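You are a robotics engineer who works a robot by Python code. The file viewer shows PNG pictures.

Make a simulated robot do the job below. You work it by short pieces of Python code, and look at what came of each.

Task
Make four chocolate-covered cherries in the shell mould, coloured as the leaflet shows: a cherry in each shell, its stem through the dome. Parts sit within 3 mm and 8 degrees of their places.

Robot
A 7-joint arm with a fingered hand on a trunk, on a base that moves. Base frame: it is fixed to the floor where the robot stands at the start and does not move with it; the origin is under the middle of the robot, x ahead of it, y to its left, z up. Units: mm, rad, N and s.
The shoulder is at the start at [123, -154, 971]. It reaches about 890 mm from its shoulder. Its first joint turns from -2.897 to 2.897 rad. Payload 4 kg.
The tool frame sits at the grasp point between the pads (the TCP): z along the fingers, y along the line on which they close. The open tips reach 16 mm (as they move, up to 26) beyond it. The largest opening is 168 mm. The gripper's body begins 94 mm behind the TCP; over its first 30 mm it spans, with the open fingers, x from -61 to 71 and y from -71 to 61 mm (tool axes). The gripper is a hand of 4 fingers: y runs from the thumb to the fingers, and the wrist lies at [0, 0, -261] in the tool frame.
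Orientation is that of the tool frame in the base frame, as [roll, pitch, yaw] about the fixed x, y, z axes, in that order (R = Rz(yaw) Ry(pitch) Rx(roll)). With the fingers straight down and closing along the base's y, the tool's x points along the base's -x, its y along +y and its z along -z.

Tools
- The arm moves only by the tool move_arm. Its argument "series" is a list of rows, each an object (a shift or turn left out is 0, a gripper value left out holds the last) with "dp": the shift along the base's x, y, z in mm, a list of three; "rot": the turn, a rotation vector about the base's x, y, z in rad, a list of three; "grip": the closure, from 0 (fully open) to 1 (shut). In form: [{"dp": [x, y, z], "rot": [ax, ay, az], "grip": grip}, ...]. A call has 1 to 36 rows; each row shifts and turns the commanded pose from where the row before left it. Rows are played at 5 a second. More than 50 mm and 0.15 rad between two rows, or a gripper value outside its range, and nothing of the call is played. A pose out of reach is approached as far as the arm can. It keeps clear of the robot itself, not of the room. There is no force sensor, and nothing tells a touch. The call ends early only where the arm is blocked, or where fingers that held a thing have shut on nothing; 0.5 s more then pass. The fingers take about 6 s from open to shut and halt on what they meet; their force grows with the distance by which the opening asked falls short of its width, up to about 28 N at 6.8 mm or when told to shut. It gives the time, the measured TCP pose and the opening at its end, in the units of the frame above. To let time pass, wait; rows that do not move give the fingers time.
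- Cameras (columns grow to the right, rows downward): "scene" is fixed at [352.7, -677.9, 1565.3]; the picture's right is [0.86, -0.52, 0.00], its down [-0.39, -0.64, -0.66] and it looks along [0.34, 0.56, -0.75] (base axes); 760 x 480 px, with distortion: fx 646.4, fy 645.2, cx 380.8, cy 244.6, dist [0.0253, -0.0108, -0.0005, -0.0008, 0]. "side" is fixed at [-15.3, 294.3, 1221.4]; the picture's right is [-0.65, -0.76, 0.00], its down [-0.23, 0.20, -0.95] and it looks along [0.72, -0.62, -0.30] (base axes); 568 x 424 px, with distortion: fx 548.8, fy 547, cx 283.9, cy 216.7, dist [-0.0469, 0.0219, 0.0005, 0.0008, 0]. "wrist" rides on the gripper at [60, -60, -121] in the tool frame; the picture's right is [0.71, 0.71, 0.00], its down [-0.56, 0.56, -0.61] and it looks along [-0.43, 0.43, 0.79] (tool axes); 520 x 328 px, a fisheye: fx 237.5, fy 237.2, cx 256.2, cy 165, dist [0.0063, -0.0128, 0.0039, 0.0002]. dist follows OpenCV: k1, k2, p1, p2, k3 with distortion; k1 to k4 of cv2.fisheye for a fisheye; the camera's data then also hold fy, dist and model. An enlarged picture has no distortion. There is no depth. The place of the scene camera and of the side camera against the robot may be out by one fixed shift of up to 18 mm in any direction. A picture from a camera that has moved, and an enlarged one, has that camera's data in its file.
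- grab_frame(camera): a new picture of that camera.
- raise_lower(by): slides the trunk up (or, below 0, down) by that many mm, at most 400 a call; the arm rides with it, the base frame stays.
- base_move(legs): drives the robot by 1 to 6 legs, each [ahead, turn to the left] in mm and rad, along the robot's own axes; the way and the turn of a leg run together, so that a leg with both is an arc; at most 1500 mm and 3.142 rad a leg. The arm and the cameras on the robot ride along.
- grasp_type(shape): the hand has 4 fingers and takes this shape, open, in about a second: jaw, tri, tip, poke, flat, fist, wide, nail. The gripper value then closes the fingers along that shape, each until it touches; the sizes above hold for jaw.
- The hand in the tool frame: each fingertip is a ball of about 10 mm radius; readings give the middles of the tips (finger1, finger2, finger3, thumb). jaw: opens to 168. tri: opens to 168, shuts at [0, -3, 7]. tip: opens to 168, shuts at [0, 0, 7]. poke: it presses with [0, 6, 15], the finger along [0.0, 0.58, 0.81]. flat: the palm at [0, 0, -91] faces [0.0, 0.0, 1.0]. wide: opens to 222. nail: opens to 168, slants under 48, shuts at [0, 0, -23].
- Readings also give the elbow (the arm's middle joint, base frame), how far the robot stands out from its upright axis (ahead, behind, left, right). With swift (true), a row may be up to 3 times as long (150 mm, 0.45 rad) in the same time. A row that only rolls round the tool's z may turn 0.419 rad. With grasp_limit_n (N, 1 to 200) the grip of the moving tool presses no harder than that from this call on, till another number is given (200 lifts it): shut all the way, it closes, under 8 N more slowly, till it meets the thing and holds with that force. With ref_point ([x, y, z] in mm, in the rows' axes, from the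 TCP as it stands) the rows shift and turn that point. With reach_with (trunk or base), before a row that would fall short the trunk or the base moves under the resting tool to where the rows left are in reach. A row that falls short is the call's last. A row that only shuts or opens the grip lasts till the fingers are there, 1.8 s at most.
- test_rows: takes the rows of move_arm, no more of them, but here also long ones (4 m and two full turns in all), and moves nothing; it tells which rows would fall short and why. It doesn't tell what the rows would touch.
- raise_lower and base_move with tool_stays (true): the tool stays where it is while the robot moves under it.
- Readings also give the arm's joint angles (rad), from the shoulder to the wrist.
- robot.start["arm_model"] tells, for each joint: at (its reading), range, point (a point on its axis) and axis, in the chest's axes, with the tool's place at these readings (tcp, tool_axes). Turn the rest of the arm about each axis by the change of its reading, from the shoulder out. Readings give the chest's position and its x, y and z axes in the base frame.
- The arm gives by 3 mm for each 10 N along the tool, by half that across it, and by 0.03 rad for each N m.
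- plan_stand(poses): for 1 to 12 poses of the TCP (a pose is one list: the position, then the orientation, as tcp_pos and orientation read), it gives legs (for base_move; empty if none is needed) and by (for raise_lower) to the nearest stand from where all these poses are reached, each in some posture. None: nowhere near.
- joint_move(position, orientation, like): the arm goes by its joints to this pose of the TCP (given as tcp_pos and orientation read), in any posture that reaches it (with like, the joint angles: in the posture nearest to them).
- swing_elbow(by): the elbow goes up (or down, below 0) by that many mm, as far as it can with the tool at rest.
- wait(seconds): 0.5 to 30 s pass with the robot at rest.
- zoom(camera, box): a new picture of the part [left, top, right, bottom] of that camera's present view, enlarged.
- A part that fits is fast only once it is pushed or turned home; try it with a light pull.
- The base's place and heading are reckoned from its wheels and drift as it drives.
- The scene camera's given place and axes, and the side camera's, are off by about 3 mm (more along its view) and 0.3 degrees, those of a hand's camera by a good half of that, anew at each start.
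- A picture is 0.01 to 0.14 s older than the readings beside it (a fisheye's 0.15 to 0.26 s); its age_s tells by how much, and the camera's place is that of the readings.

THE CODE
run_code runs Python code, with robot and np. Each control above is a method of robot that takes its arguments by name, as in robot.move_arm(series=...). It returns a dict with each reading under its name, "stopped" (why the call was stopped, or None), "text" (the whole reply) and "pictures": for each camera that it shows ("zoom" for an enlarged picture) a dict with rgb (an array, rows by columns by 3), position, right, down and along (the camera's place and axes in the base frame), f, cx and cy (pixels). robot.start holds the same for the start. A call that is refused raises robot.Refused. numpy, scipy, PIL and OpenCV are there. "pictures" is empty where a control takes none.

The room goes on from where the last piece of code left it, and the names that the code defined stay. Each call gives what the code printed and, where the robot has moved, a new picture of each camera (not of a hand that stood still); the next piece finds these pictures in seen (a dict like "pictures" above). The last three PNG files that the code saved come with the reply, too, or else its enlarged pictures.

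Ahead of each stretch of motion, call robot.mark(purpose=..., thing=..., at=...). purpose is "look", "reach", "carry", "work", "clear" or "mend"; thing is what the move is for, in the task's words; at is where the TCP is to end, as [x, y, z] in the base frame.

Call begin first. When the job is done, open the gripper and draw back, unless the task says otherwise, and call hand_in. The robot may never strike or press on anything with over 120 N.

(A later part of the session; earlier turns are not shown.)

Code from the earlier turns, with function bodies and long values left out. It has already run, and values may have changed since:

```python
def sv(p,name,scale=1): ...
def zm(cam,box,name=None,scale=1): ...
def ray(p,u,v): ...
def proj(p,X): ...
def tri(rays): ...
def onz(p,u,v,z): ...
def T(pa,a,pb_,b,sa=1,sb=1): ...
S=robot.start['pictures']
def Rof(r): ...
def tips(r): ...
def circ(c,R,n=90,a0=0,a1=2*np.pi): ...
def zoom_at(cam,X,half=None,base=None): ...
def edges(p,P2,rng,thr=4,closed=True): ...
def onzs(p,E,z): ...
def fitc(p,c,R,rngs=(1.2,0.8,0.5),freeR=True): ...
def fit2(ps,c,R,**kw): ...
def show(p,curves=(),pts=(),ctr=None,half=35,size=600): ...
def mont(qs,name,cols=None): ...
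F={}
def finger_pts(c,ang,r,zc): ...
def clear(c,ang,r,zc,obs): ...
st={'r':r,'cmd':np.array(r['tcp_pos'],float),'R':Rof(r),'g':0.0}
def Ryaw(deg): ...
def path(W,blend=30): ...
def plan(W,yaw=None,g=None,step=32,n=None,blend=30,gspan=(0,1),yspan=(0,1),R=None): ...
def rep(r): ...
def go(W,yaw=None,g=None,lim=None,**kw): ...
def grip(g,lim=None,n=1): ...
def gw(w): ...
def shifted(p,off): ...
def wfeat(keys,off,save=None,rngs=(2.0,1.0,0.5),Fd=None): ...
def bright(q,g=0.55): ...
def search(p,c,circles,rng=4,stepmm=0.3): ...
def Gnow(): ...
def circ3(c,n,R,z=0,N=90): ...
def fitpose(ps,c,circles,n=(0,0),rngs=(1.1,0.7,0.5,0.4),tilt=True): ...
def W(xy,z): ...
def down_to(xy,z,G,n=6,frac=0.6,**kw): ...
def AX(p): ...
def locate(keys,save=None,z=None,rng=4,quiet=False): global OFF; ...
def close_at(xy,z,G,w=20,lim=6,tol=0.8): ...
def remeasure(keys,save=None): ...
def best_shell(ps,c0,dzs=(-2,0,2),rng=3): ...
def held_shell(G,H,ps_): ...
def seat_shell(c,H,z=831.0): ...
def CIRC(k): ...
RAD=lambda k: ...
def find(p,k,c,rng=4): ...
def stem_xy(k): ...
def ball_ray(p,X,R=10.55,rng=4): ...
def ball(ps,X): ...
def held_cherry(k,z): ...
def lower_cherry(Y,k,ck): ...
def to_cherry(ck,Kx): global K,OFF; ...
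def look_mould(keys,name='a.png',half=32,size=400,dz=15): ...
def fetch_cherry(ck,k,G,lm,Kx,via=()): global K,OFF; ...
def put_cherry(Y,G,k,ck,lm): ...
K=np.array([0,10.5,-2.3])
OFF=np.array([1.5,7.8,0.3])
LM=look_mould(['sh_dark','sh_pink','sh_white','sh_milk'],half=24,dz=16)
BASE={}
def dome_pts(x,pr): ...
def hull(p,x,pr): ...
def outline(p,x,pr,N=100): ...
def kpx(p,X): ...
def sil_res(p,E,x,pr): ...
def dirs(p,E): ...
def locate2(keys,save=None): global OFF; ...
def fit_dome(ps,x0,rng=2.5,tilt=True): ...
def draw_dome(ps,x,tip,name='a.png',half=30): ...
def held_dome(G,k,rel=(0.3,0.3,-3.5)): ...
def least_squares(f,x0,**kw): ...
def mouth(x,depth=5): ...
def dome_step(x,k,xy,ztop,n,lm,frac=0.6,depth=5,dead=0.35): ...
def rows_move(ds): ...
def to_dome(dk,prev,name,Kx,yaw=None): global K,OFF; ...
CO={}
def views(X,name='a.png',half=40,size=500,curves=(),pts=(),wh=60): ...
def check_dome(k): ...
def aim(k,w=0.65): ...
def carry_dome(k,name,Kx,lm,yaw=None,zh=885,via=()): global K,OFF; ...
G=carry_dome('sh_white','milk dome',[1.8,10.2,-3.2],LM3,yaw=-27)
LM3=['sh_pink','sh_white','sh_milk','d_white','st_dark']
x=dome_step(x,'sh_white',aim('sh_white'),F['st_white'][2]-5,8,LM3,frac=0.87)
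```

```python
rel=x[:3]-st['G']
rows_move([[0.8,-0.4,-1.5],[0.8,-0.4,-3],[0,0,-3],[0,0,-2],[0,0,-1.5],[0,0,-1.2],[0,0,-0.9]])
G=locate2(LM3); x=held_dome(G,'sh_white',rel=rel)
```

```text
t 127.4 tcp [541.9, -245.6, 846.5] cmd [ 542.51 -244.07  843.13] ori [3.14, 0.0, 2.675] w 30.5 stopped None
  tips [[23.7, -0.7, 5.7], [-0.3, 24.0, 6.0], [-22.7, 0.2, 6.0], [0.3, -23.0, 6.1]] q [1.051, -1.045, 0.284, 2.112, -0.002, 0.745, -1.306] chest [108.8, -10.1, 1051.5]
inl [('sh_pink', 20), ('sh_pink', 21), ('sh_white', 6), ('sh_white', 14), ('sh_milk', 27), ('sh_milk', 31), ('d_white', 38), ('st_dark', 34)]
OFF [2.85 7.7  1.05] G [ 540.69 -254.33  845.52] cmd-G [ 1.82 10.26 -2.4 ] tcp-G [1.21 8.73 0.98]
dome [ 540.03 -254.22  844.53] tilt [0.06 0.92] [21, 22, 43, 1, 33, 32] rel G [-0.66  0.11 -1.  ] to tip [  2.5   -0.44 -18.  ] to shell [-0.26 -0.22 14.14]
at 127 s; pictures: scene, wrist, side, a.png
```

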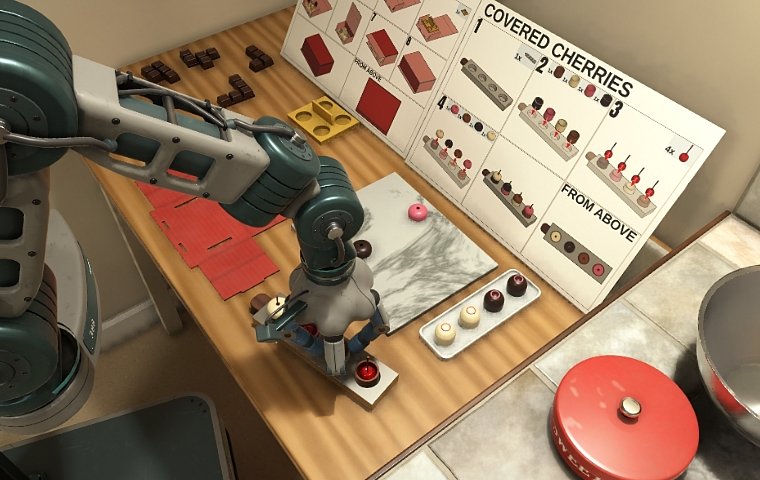

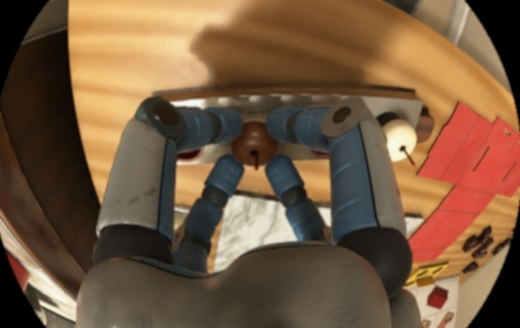

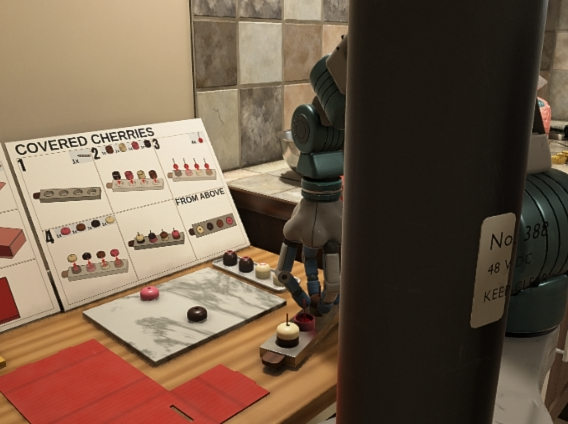

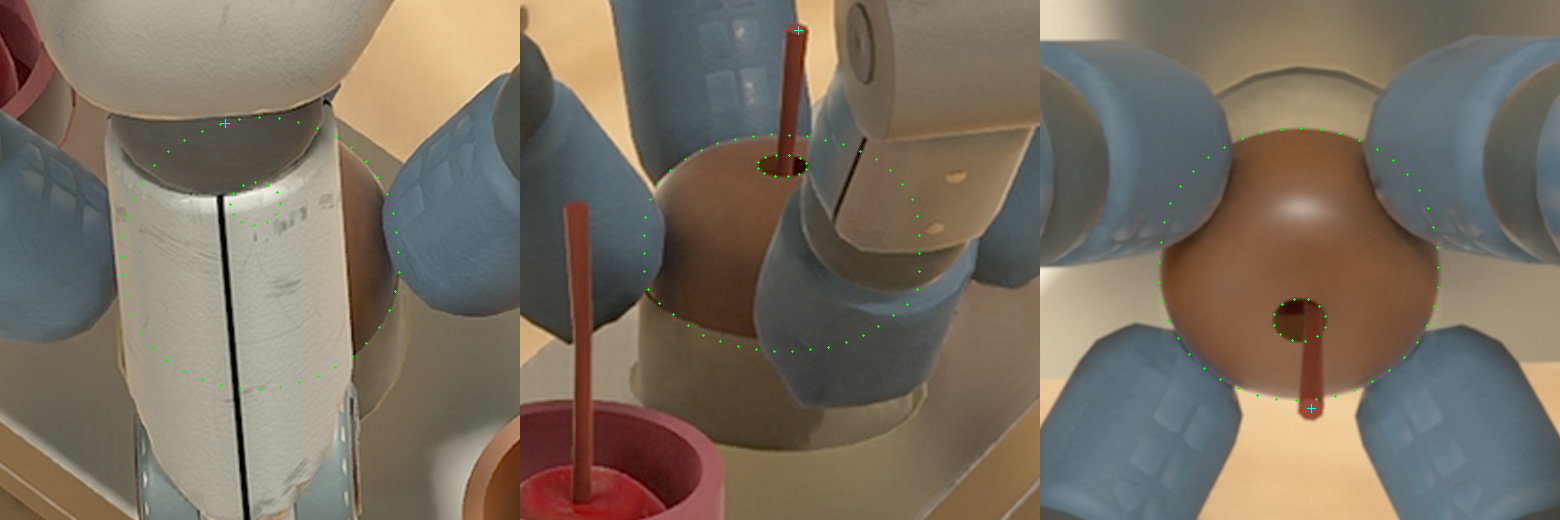

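```python
to_dome('d_dark','milk dome','dark dome',[0.7,9.5,-2.6])
G=locate(['d_pink','d_dark'],'b.png',rng=3)
x,ps=check_dome('sh_white'); F['d_milk']=x[:3].copy(); draw_dome(ps,x,F['st_white'],'c.png')
assert np.linalg.norm(G[:2]-F['d_dark'][:2])<4.5 and abs(G[2]-852)<3
r=down_to(F['d_dark'],827.0,0.6*G+0.4*np.r_[F['d_dark'][:2],852],n=6)
G=locate(['d_pink','d_dark'],rng=3)
ps_,qs=views(F['d_dark']-[0,0,8],half=42)
```

```text
t 128.4 tcp [541.8, -245.5, 846.1] cmd [ 542.51 -244.07  843.13] ori [3.14, 0.0, 2.675] w 44.3 stopped None
  tips [[31.2, 0.2, 5.8], [-0.4, 30.8, 6.7], [-30.8, 1.1, 5.9], [-0.1, -30.8, 5.4]] q [1.051, -1.047, 0.286, 2.112, -0.002, 0.744, -1.306] chest [108.9, -10.1, 1051.5]
t 131.3 tcp [662.5, -98.5, 853.0] cmd [662.77 -96.67 849.4 ] ori [3.14, 0.0, 2.675] w 44.6 stopped None
  tips [[31.2, 0.2, 5.8], [-0.2, 32.4, 7.3], [-30.8, 1.1, 5.9], [-0.1, -30.8, 5.4]] q [0.658, -0.983, 0.456, 1.82, -0.002, 0.866, -0.976] chest [108.8, -10.1, 1051.5]
   d_pink [ 2.79 -0.48  0.  ] 2.82 1.0 True
   d_dark [ 1.35 -0.91  0.  ] 2.95 1.0 True
OFF [2.3  6.15 2.16] res [0.08 0.08] G [ 662.25 -106.06  851.24] cmd-G [ 0.52  9.38 -1.84] tcp-G [0.25 7.56 1.76]
sh_white dome-shell [-0.58 -0.21 14.12] tilt [0.46 0.28] [96, 67, 96, 32, 32, 32]
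t 132.8 tcp [662.7, -98.0, 828.2] cmd [662.67 -96.74 824.86] ori [3.14, 0.0, 2.675] w 44.7 stopped None
  tips [[31.2, 0.2, 5.8], [-0.2, 32.4, 7.3], [-30.8, 1.1, 5.9], [-0.1, -30.8, 5.4]] q [0.691, -1.023, 0.52, 1.815, -0.002, 0.806, -0.969] chest [108.5, -11.2, 1051.5]
   d_pink [-0.36  1.24  0.  ] 3.17 0.44 True
   d_dark [-2.59  0.73  0.  ] 2.87 1.0 True
OFF [-1.83  6.43  4.45] res [0.05 0.05] G [ 664.99 -105.62  822.37] cmd-G [-2.32  8.88  2.48] tcp-G [-2.29  7.62  5.83]
at 133 s; pictures: scene, wrist, side, b.png, c.png, a.png
```

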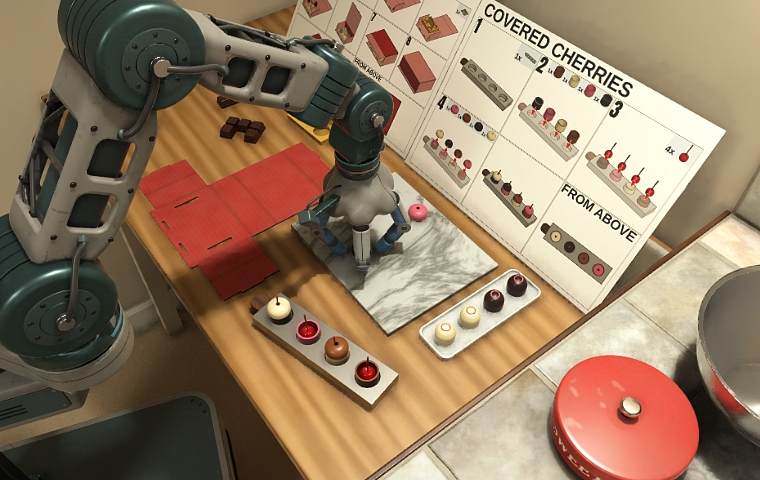

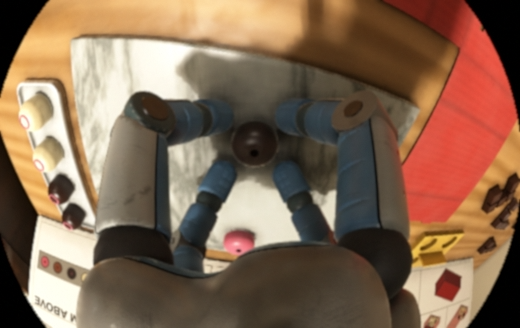

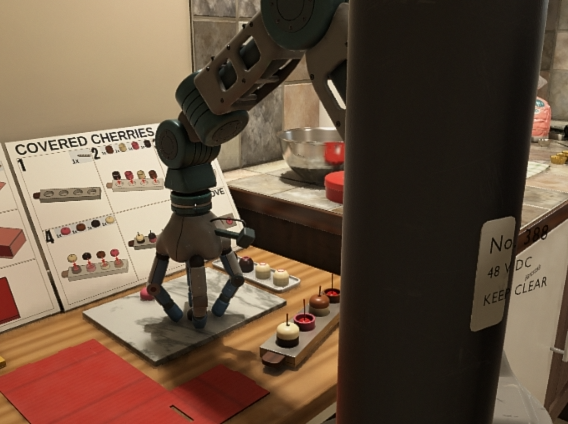

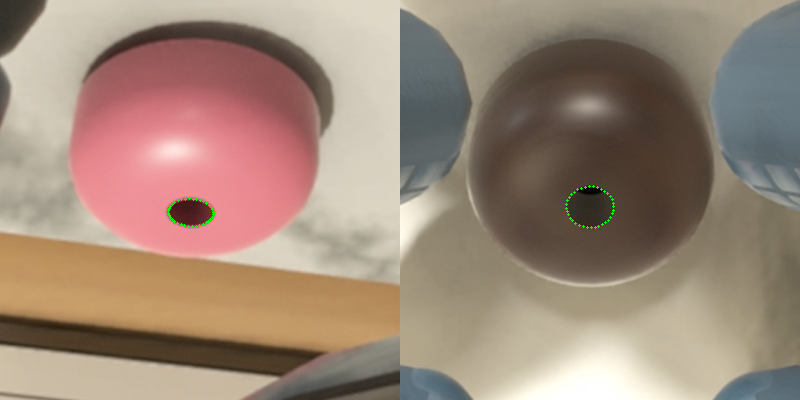

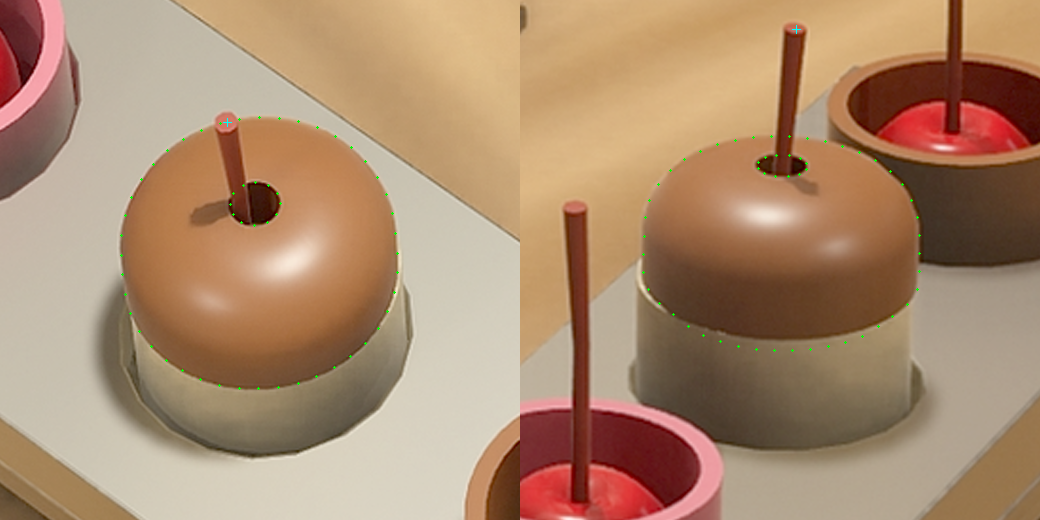

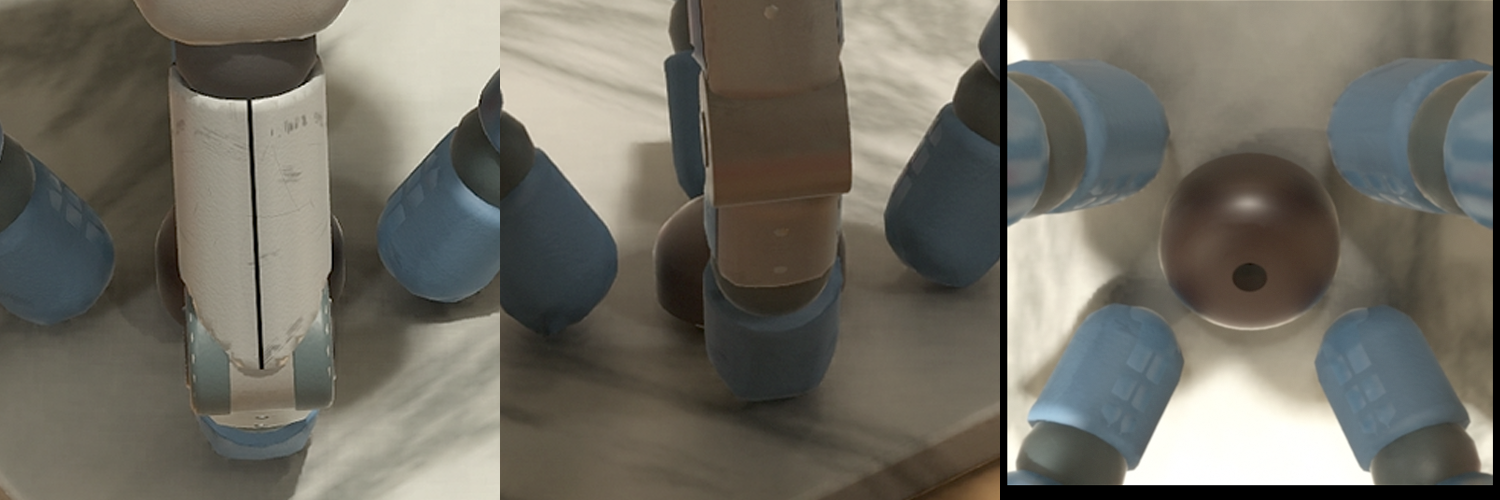

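```python
OFF=np.array([1.5,7,0.]); G=locate(['d_dark'],z=827.6)
G=close_at(F['d_dark'],826.8,G,w=20,lim=3,tol=0.5)
ps_,qs=views(F['d_dark']-[0,0,8],half=32,name='c.png')
assert 26<st['r']['width']<33
LM2=['sh_pink','sh_milk','d_white','d_milk','st_milk']
G=carry_dome('sh_pink','dark dome',[2.2,9.8,-2.7],LM2,zh=884.5)
x=held_dome(G,'sh_pink',rel=(-0.2,0.1,-1.6)); print('mouth-aim',mouth(x)[:2]-aim('sh_pink'),'cmd-dome',st['cmd']-x[:3])
```

```text
d_dark [0.19 0.51 0.  ] 2.94 1.0 True
OFF [ 1.69  7.51 -0.78] res [] G [ 661.46 -106.7   827.6 ] cmd-G [ 1.2   9.96 -2.74] tcp-G [1.24 8.7  0.6 ]
t 133.7 tcp [663.1, -99.0, 827.7] cmd [663.28 -96.21 824.06] ori [3.14, 0.0, 2.675] w 30.1 stopped None
  tips [[23.9, 0.1, 5.2], [0.0, 23.4, 6.9], [-22.7, -0.2, 5.6], [-1.0, -23.4, 5.9]] q [0.688, -1.019, 0.524, 1.81, -0.002, 0.808, -0.97] chest [108.4, -11.3, 1051.5]
t 136.5 tcp [521.4, -196.4, 884.4] cmd [ 522.56 -195.01  881.8 ] ori [3.14, 0.0, 2.675] w 30.7 stopped None
  tips [[23.9, 0.1, 5.2], [0.0, 23.4, 6.9], [-22.7, -0.2, 5.6], [-1.0, -23.4, 5.9]] q [0.99, -1.117, 0.075, 2.225, -0.003, 0.841, -1.173] chest [108.7, -11.3, 1051.5]
inl [('sh_pink', 39), ('sh_pink', 25), ('sh_milk', 20), ('sh_milk', 24), ('d_milk', 2)]
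OFF [ 3.26  7.34 -1.2 ] G [ 520.51 -204.94  886.53] cmd-G [ 2.04  9.93 -4.73] tcp-G [ 0.89  8.54 -2.13]
dome [ 520.41 -204.42  885.26] tilt [2.33 1.17] [12, 4, 59, 8, 27] rel G [-0.11  0.52 -1.27] to tip [-0.08 -0.45 22.91] to shell [-1.09  1.29 54.93]
mouth-aim [-0.15  0.29] cmd-dome [ 2.15  9.41 -3.46]
at 136 s; pictures: scene, wrist, side, c.png, b.png, a.png
```

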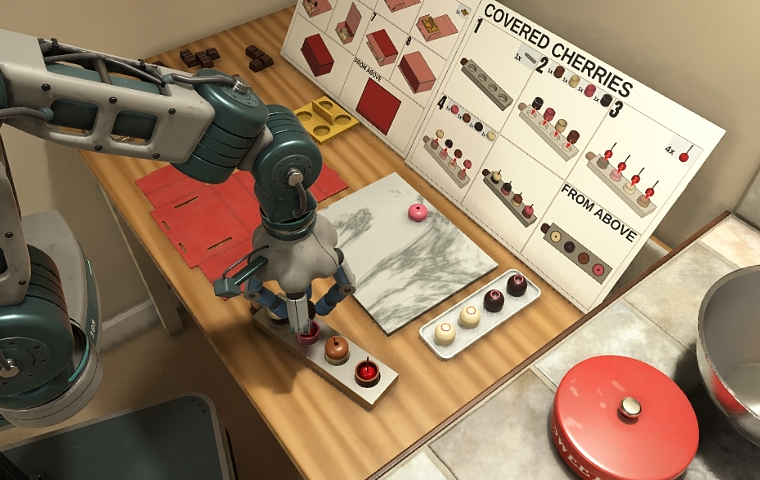

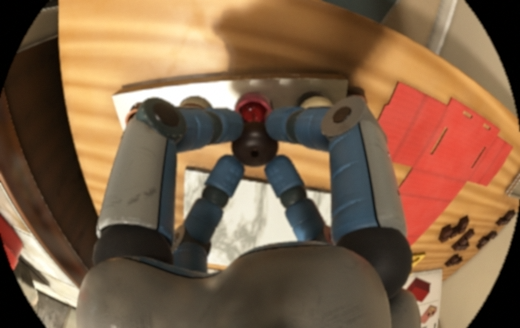

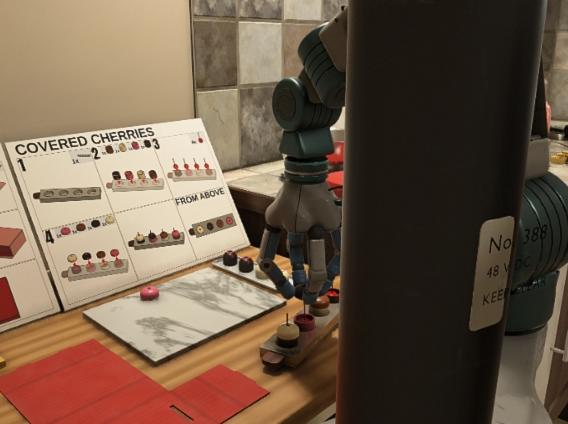

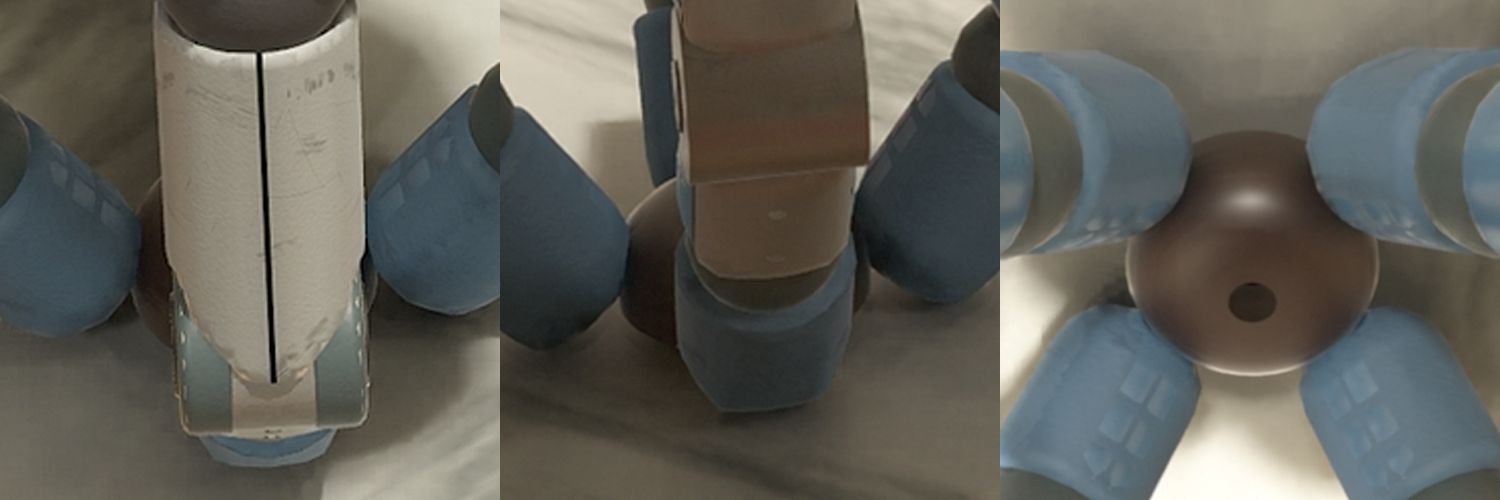

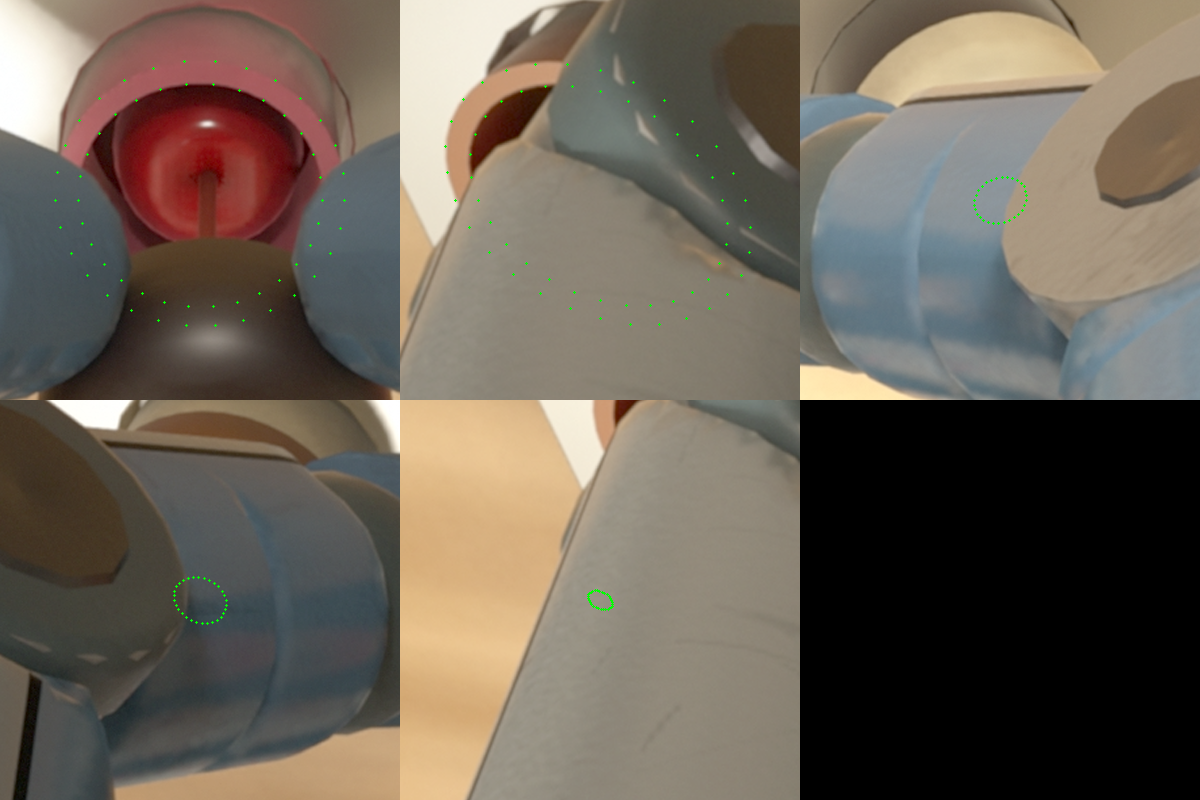

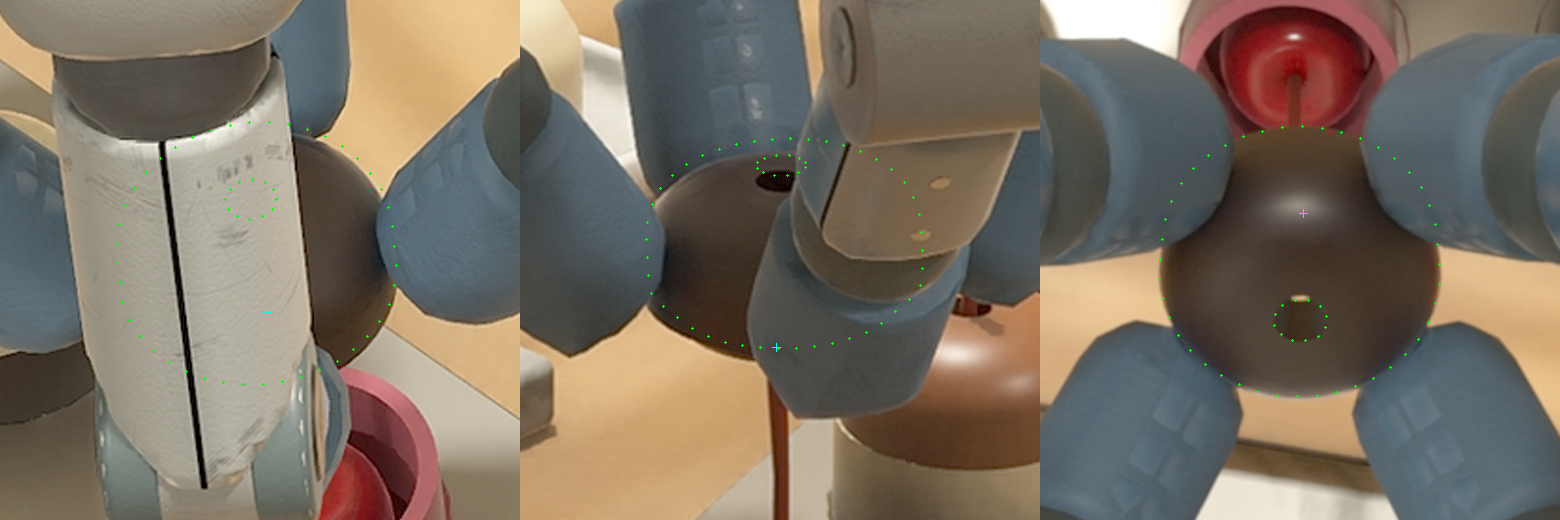

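```python
def fixed_dome(x0,k):
    ps=st['ps']; x,inl=fit_dome([ps[0],ps[0],ps[1]],x0,rng=1.0); tip=F['st_'+k[3:]]
    print('fixed: dome',x[:3],'tilt',np.degrees(x[3:]),inl,'to tip',x[:3]-tip,'to shell',x[:3]-F[k],'mouth-aim',mouth(x)[:2]-aim(k),'cmd-dome',st['cmd']-x[:3]); draw_dome(ps,x,tip); return x
x=fixed_dome(x[:3]+[0,0,-2],'sh_pink')
```

```text
fixed: dome [ 520.25 -204.33  883.27] tilt [1.52 0.75] [27, 27, 23, 2, 2, 16] to tip [-0.24 -0.35 20.91] to shell [-1.25  1.38 52.93] mouth-aim [-0.24  0.42] cmd-dome [ 2.31  9.31 -1.47]
at 136 s; pictures: a.png
```

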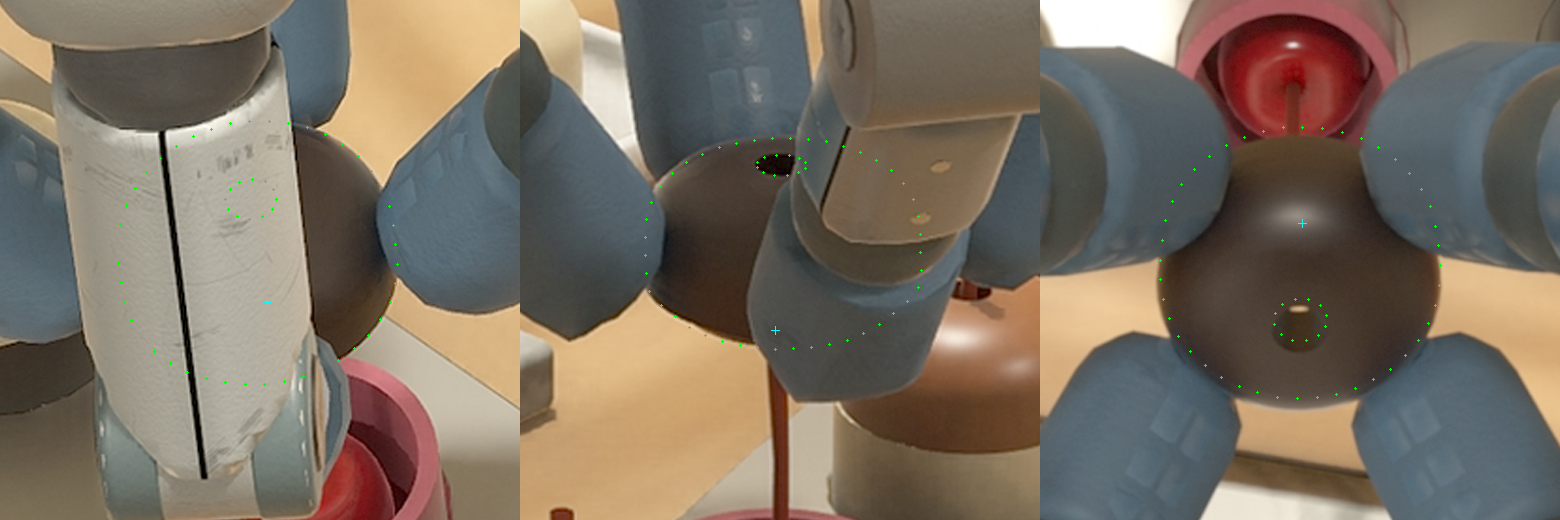

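```python
d=np.array([0.2,-0.3,-26]); t1=st['cmd']+d
go([t1],n=8)
OFF=np.array([3.2,7.4,0.3])
st['ps'],_=views(x[:3]+d-[0,0,13],name=None)
x=fixed_dome(x[:3]+d,'sh_pink')
```

```text
t 138.3 tcp [523.8, -197.3, 859.2] cmd [ 522.76 -195.31  855.8 ] ori [3.14, 0.0, 2.675] w 30.7 stopped None
  tips [[23.9, 0.1, 5.2], [0.0, 23.4, 6.9], [-22.7, -0.2, 5.6], [-1.0, -23.4, 5.9]] q [0.986, -1.11, 0.14, 2.253, -0.002, 0.747, -1.176] chest [108.6, -11.4, 1051.5]
fixed: dome [ 520.83 -205.58  857.44] tilt [1.47 1.84] [33, 33, 21, 6, 6, 19] to tip [ 0.34 -1.61 -4.91] to shell [-0.67  0.13 27.11] mouth-aim [ 0.35 -0.93] cmd-dome [ 1.93 10.27 -1.64]
at 138 s; pictures: scene, wrist, side, a.png
```

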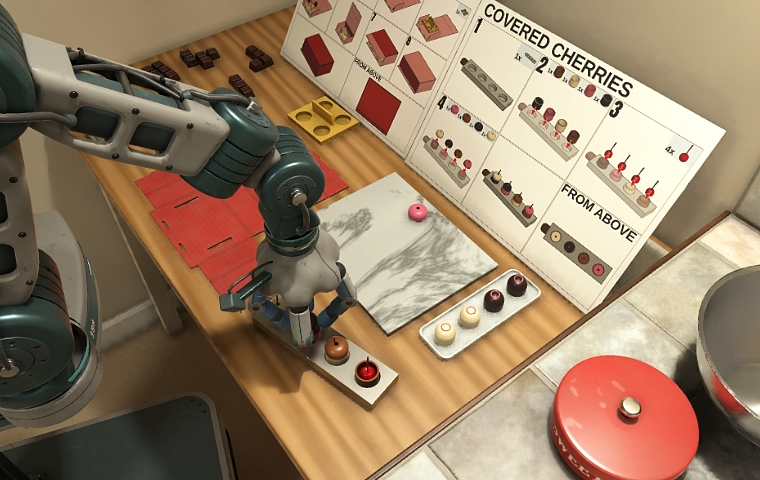

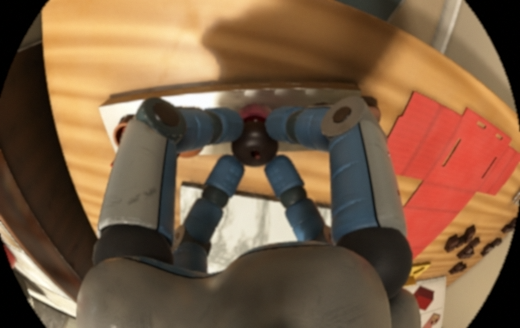

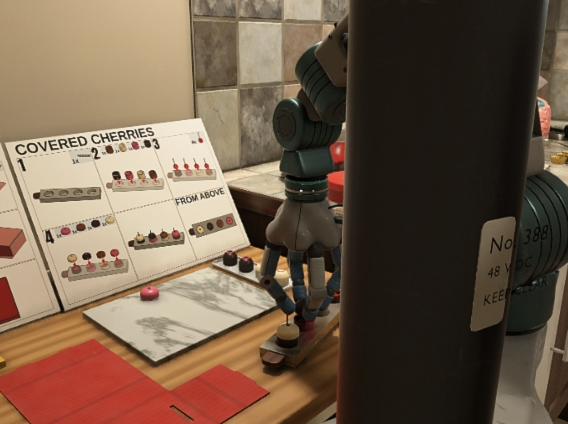

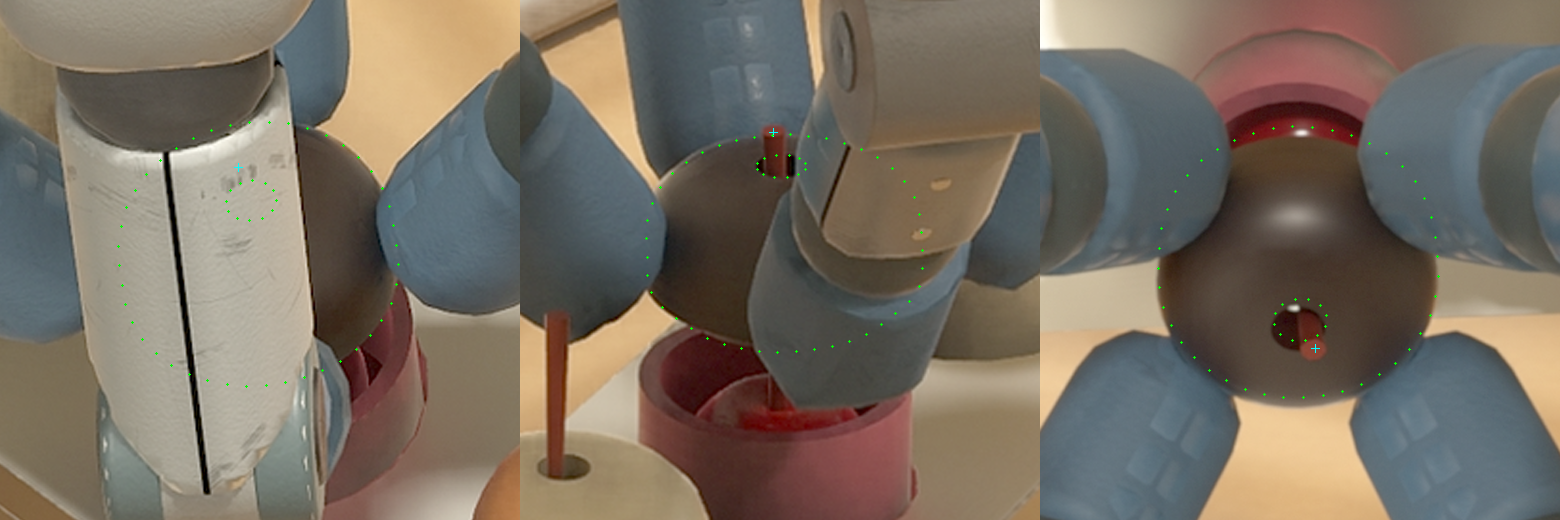

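```python
ds=[[0.5,-0.1,-1.5],[0.5,-0.1,-3],[0,0,-3],[0,0,-2.2],[0,0,-1.5],[0,0,-1.2],[0,0,-0.9]]
rows_move(ds); x0=x[:3]+np.sum(ds,0)
st['ps'],_=views(x0-[0,0,13],name=None)
x=fixed_dome(x0,'sh_pink')
```

```text
t 139.9 tcp [523.6, -198.9, 845.8] cmd [ 523.76 -195.51  842.5 ] ori [3.14, 0.0, 2.675] w 29.5 stopped None
  tips [[23.9, 0.2, 5.6], [0.3, 23.1, 5.7], [-22.7, -0.2, 5.6], [-1.0, -23.4, 5.9]] q [0.984, -1.107, 0.175, 2.265, -0.002, 0.702, -1.178] chest [108.6, -11.3, 1051.5]
fixed: dome [ 521.5  -206.14  844.2 ] tilt [2.09 0.55] [23, 23, 20, 6, 6, 17] to tip [  1.01  -2.17 -18.16] to shell [ 0.   -0.44 13.87] mouth-aim [ 0.97 -1.38] cmd-dome [ 2.25 10.63 -1.7 ]
at 140 s; pictures: scene, wrist, side, a.png
```

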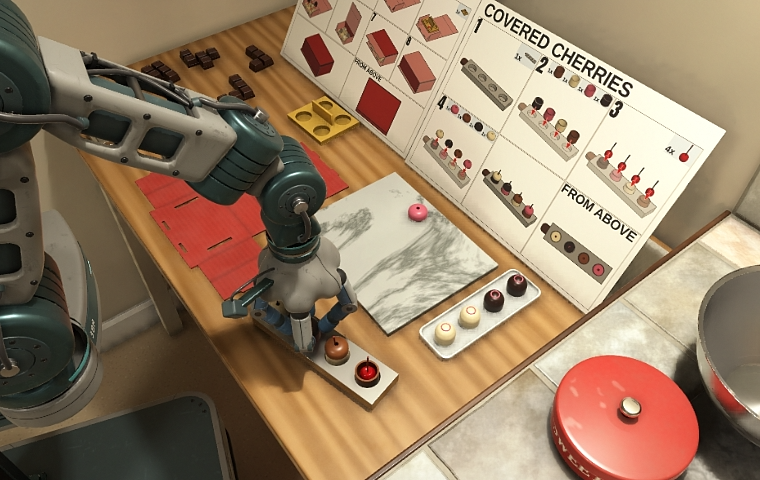

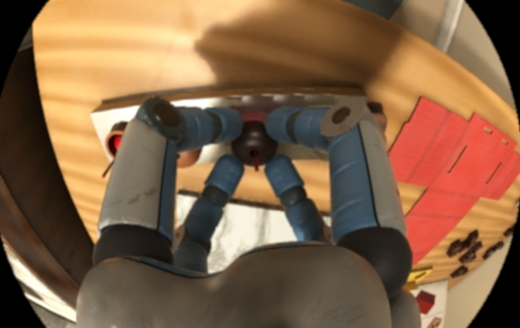

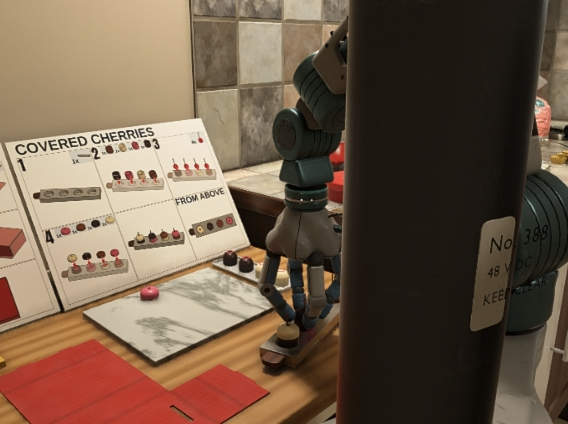

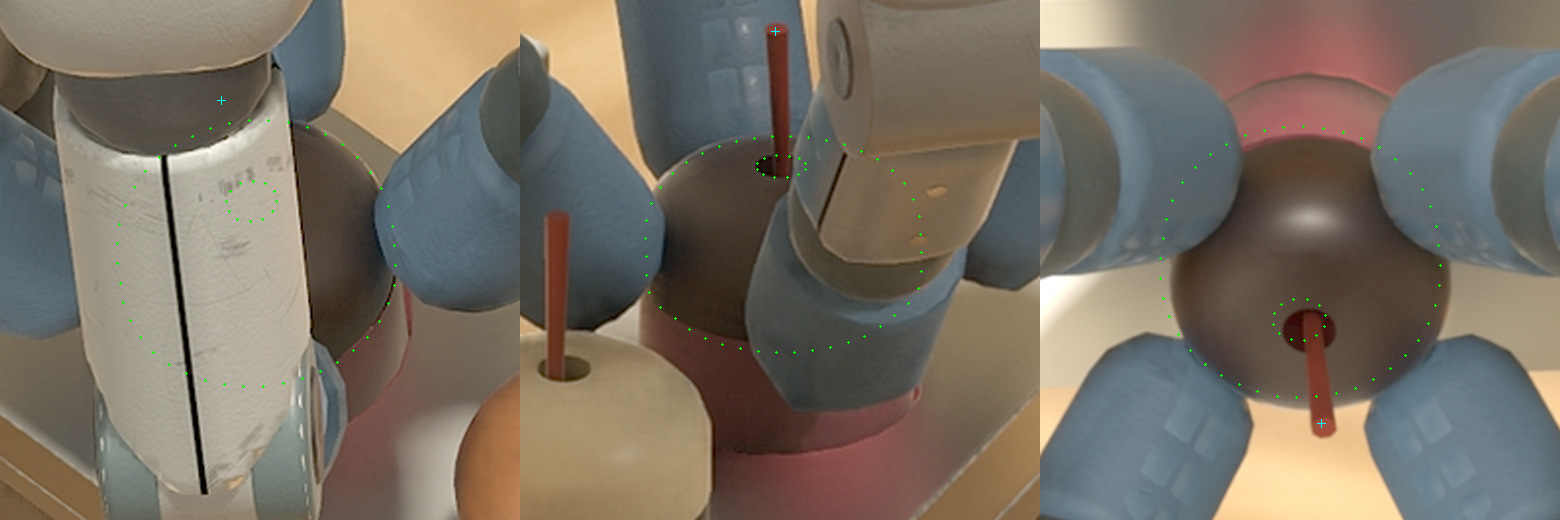

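```python
to_dome('d_pink','dark dome','pink dome',[-0.3,9.7,-2.7])
G=locate(['d_pink'],'b.png',rng=4,z=0.5*852+0.5*(st['r']['tcp_pos'][2]-0.6))
x,ps=check_dome('sh_pink'); F['d_dark']=x[:3].copy(); draw_dome(ps,x,F['st_pink'],'c.png')
assert np.linalg.norm(G[:2]-F['d_pink'][:2])<4.5 and abs(G[2]-852)<3
r=down_to(F['d_pink'],826.6,0.6*G+0.4*np.r_[F['d_pink'][:2],852],n=6)
G=locate(['d_pink'],rng=4,z=0.5*827+0.5*(st['r']['tcp_pos'][2]-0.6))
ps_,qs=views(F['d_pink']-[0,0,8],half=42)
```

```text
t 140.9 tcp [523.5, -199.0, 845.6] cmd [ 523.76 -195.51  842.5 ] ori [3.14, 0.0, 2.675] w 44.3 stopped None
  tips [[30.9, -0.1, 6.2], [0.0, 30.7, 5.1], [-31.0, -0.2, 6.2], [-0.4, -30.7, 6.5]] q [0.984, -1.107, 0.175, 2.265, -0.002, 0.702, -1.178] chest [108.6, -11.3, 1051.5]
t 144.4 tcp [778.5, -76.4, 853.1] cmd [779.14 -74.98 849.3 ] ori [3.14, 0.0, 2.675] w 44.8 stopped None
  tips [[31.2, 0.3, 7.1], [0.0, 30.7, 5.1], [-31.0, -0.2, 6.2], [-0.4, -30.7, 6.5]] q [0.428, -0.714, 0.763, 1.292, -0.003, 1.087, -1.014] chest [108.5, -11.2, 1049.6]
   d_pink [0.1  1.03 0.  ] 2.93 1.0 True
OFF [ 2.1   8.33 -0.03] res [] G [778.34 -85.15 852.25] cmd-G [ 0.79 10.18 -2.95] tcp-G [0.16 8.75 0.85]
sh_pink dome-shell [-0.6  -0.32 14.04] tilt [0.52 0.46] [94, 58, 94, 33, 33, 33]
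t 145.8 tcp [778.5, -74.9, 827.2] cmd [779.79 -74.69 823.75] ori [3.14, 0.0, 2.675] w 44.8 stopped None
  tips [[30.5, 0.0, 6.2], [0.0, 30.7, 5.1], [-31.0, -0.2, 6.2], [-0.4, -30.7, 6.5]] q [0.426, -0.714, 0.808, 1.304, -0.003, 1.03, -1.012] chest [108.5, -11.1, 1049.6]
   d_pink [-1.37 -2.24  0.  ] 2.9 1.0 True
OFF [0.73 6.09 0.59] res [] G [780.3  -83.69 826.8 ] cmd-G [-0.51  9.   -3.05] tcp-G [-1.8   8.79  0.4 ]
at 146 s; pictures: scene, wrist, side, b.png, c.png, a.png
```

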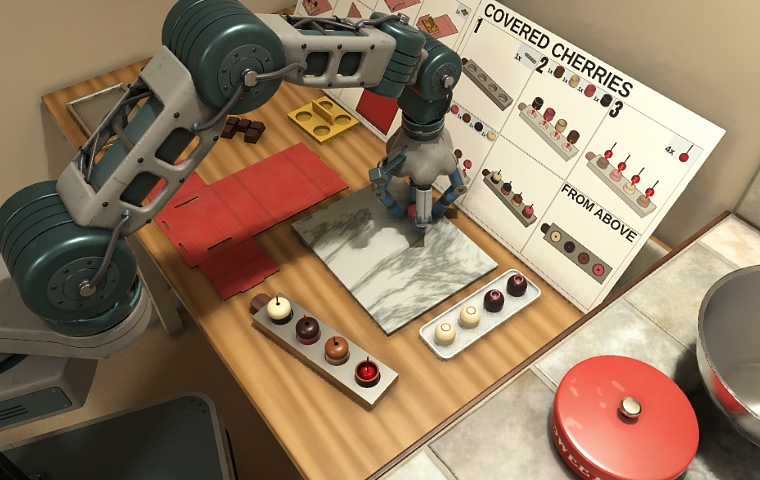

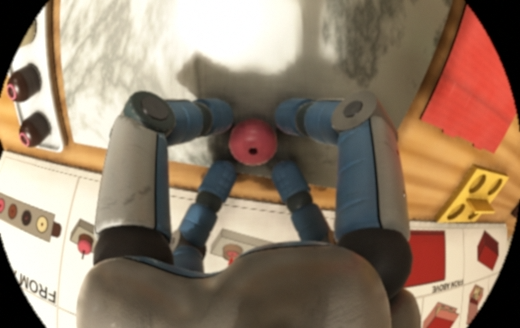

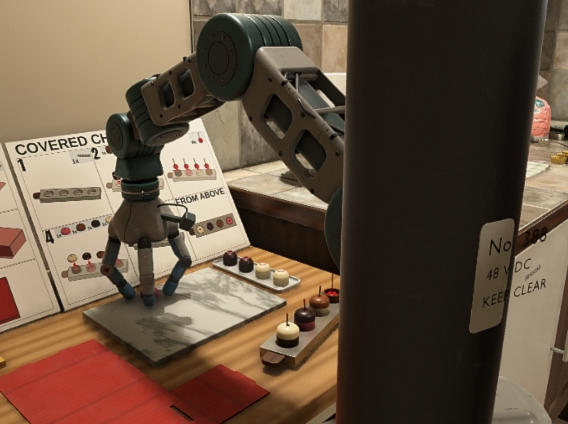

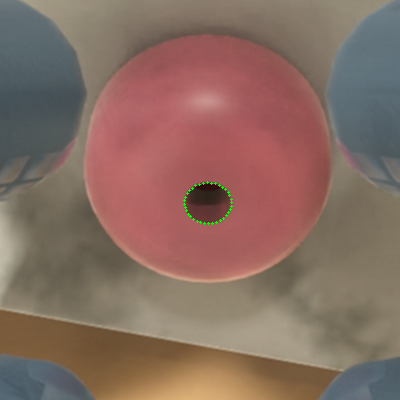

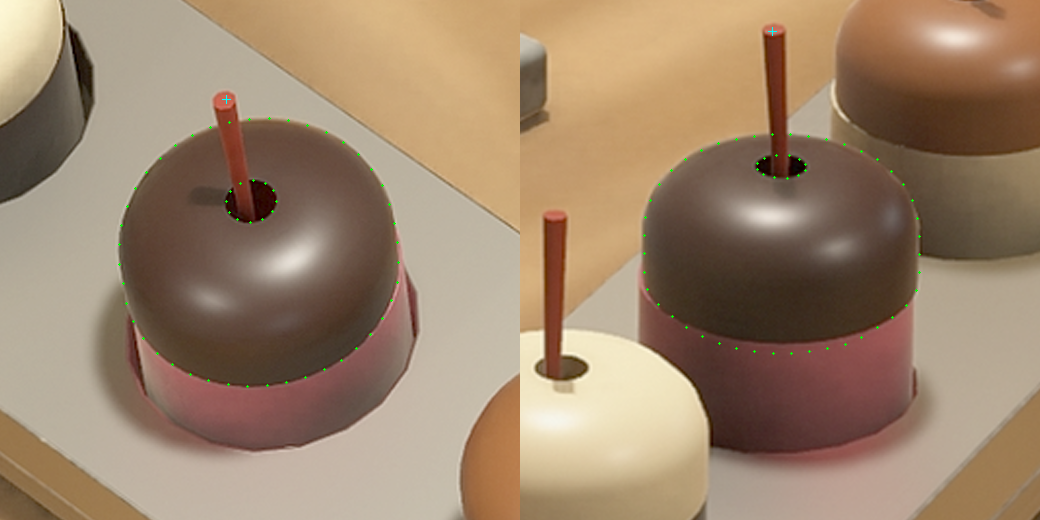

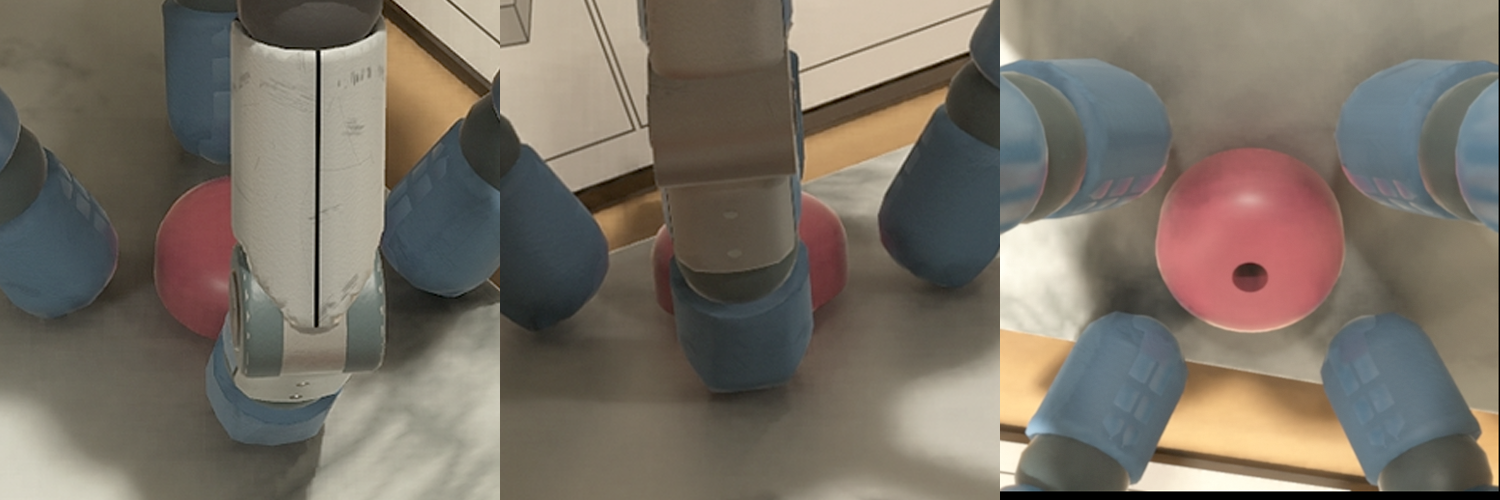

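```python
G=close_at(F['d_pink'],826.3,G,w=20,lim=3,tol=0.5)
ps_,qs=views(F['d_pink']-[0,0,8],half=32,name='c.png')
assert 26<st['r']['width']<33
LM4=['sh_milk','d_white','d_dark','st_dark','st_pink']
G=carry_dome('sh_milk','pink dome',[2.3,10.6,-2.5],LM4,zh=884.5)
x=held_dome(G,'sh_milk',rel=(-0.2,0.1,-1.5)); print('mouth-aim',mouth(x)[:2]-aim('sh_milk'),'cmd-dome',st['cmd']-x[:3])
```

```text
t 146.8 tcp [776.5, -77.2, 827.3] cmd [778.93 -75.67 823.25] ori [-3.141, 0.0, 2.675] w 31.7 stopped None
  tips [[24.0, -1.3, 5.5], [-0.1, 24.2, 6.0], [-24.3, -1.2, 5.9], [0.5, -24.2, 6.5]] q [0.431, -0.717, 0.805, 1.314, -0.002, 1.023, -1.014] chest [108.4, -11.2, 1049.6]
t 150.6 tcp [561.2, -293.5, 885.5] cmd [ 561.39 -291.67  882.  ] ori [3.14, -0.001, 2.675] w 32.0 stopped None
  tips [[24.0, -1.3, 5.5], [-0.1, 24.2, 6.0], [-24.3, -1.2, 5.9], [0.5, -24.2, 6.5]] q [1.021, -0.885, 0.279, 1.948, -0.003, 0.915, -1.435] chest [108.7, -11.3, 1049.7]
inl [('sh_milk', 43), ('sh_milk', 26), ('d_white', 29), ('d_dark', 18), ('st_dark', 17), ('st_pink', 20)]
OFF [ 2.81  6.97 -0.85] G [ 559.58 -302.12  885.7 ] cmd-G [ 1.81 10.45 -3.7 ] tcp-G [ 1.62  8.62 -0.2 ]
dome [ 559.8  -301.93  884.4 ] tilt [2.24 0.43] [9, 29, 60, 6, 3, 34] rel G [ 0.22  0.19 -1.29] to tip [-0.02  0.59 21.66] to shell [ 1.87  0.02 53.97]
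mouth-aim [0.51 0.3 ] cmd-dome [ 1.59 10.26 -2.4 ]
at 151 s; pictures: scene, wrist, side, c.png, b.png, a.png
```

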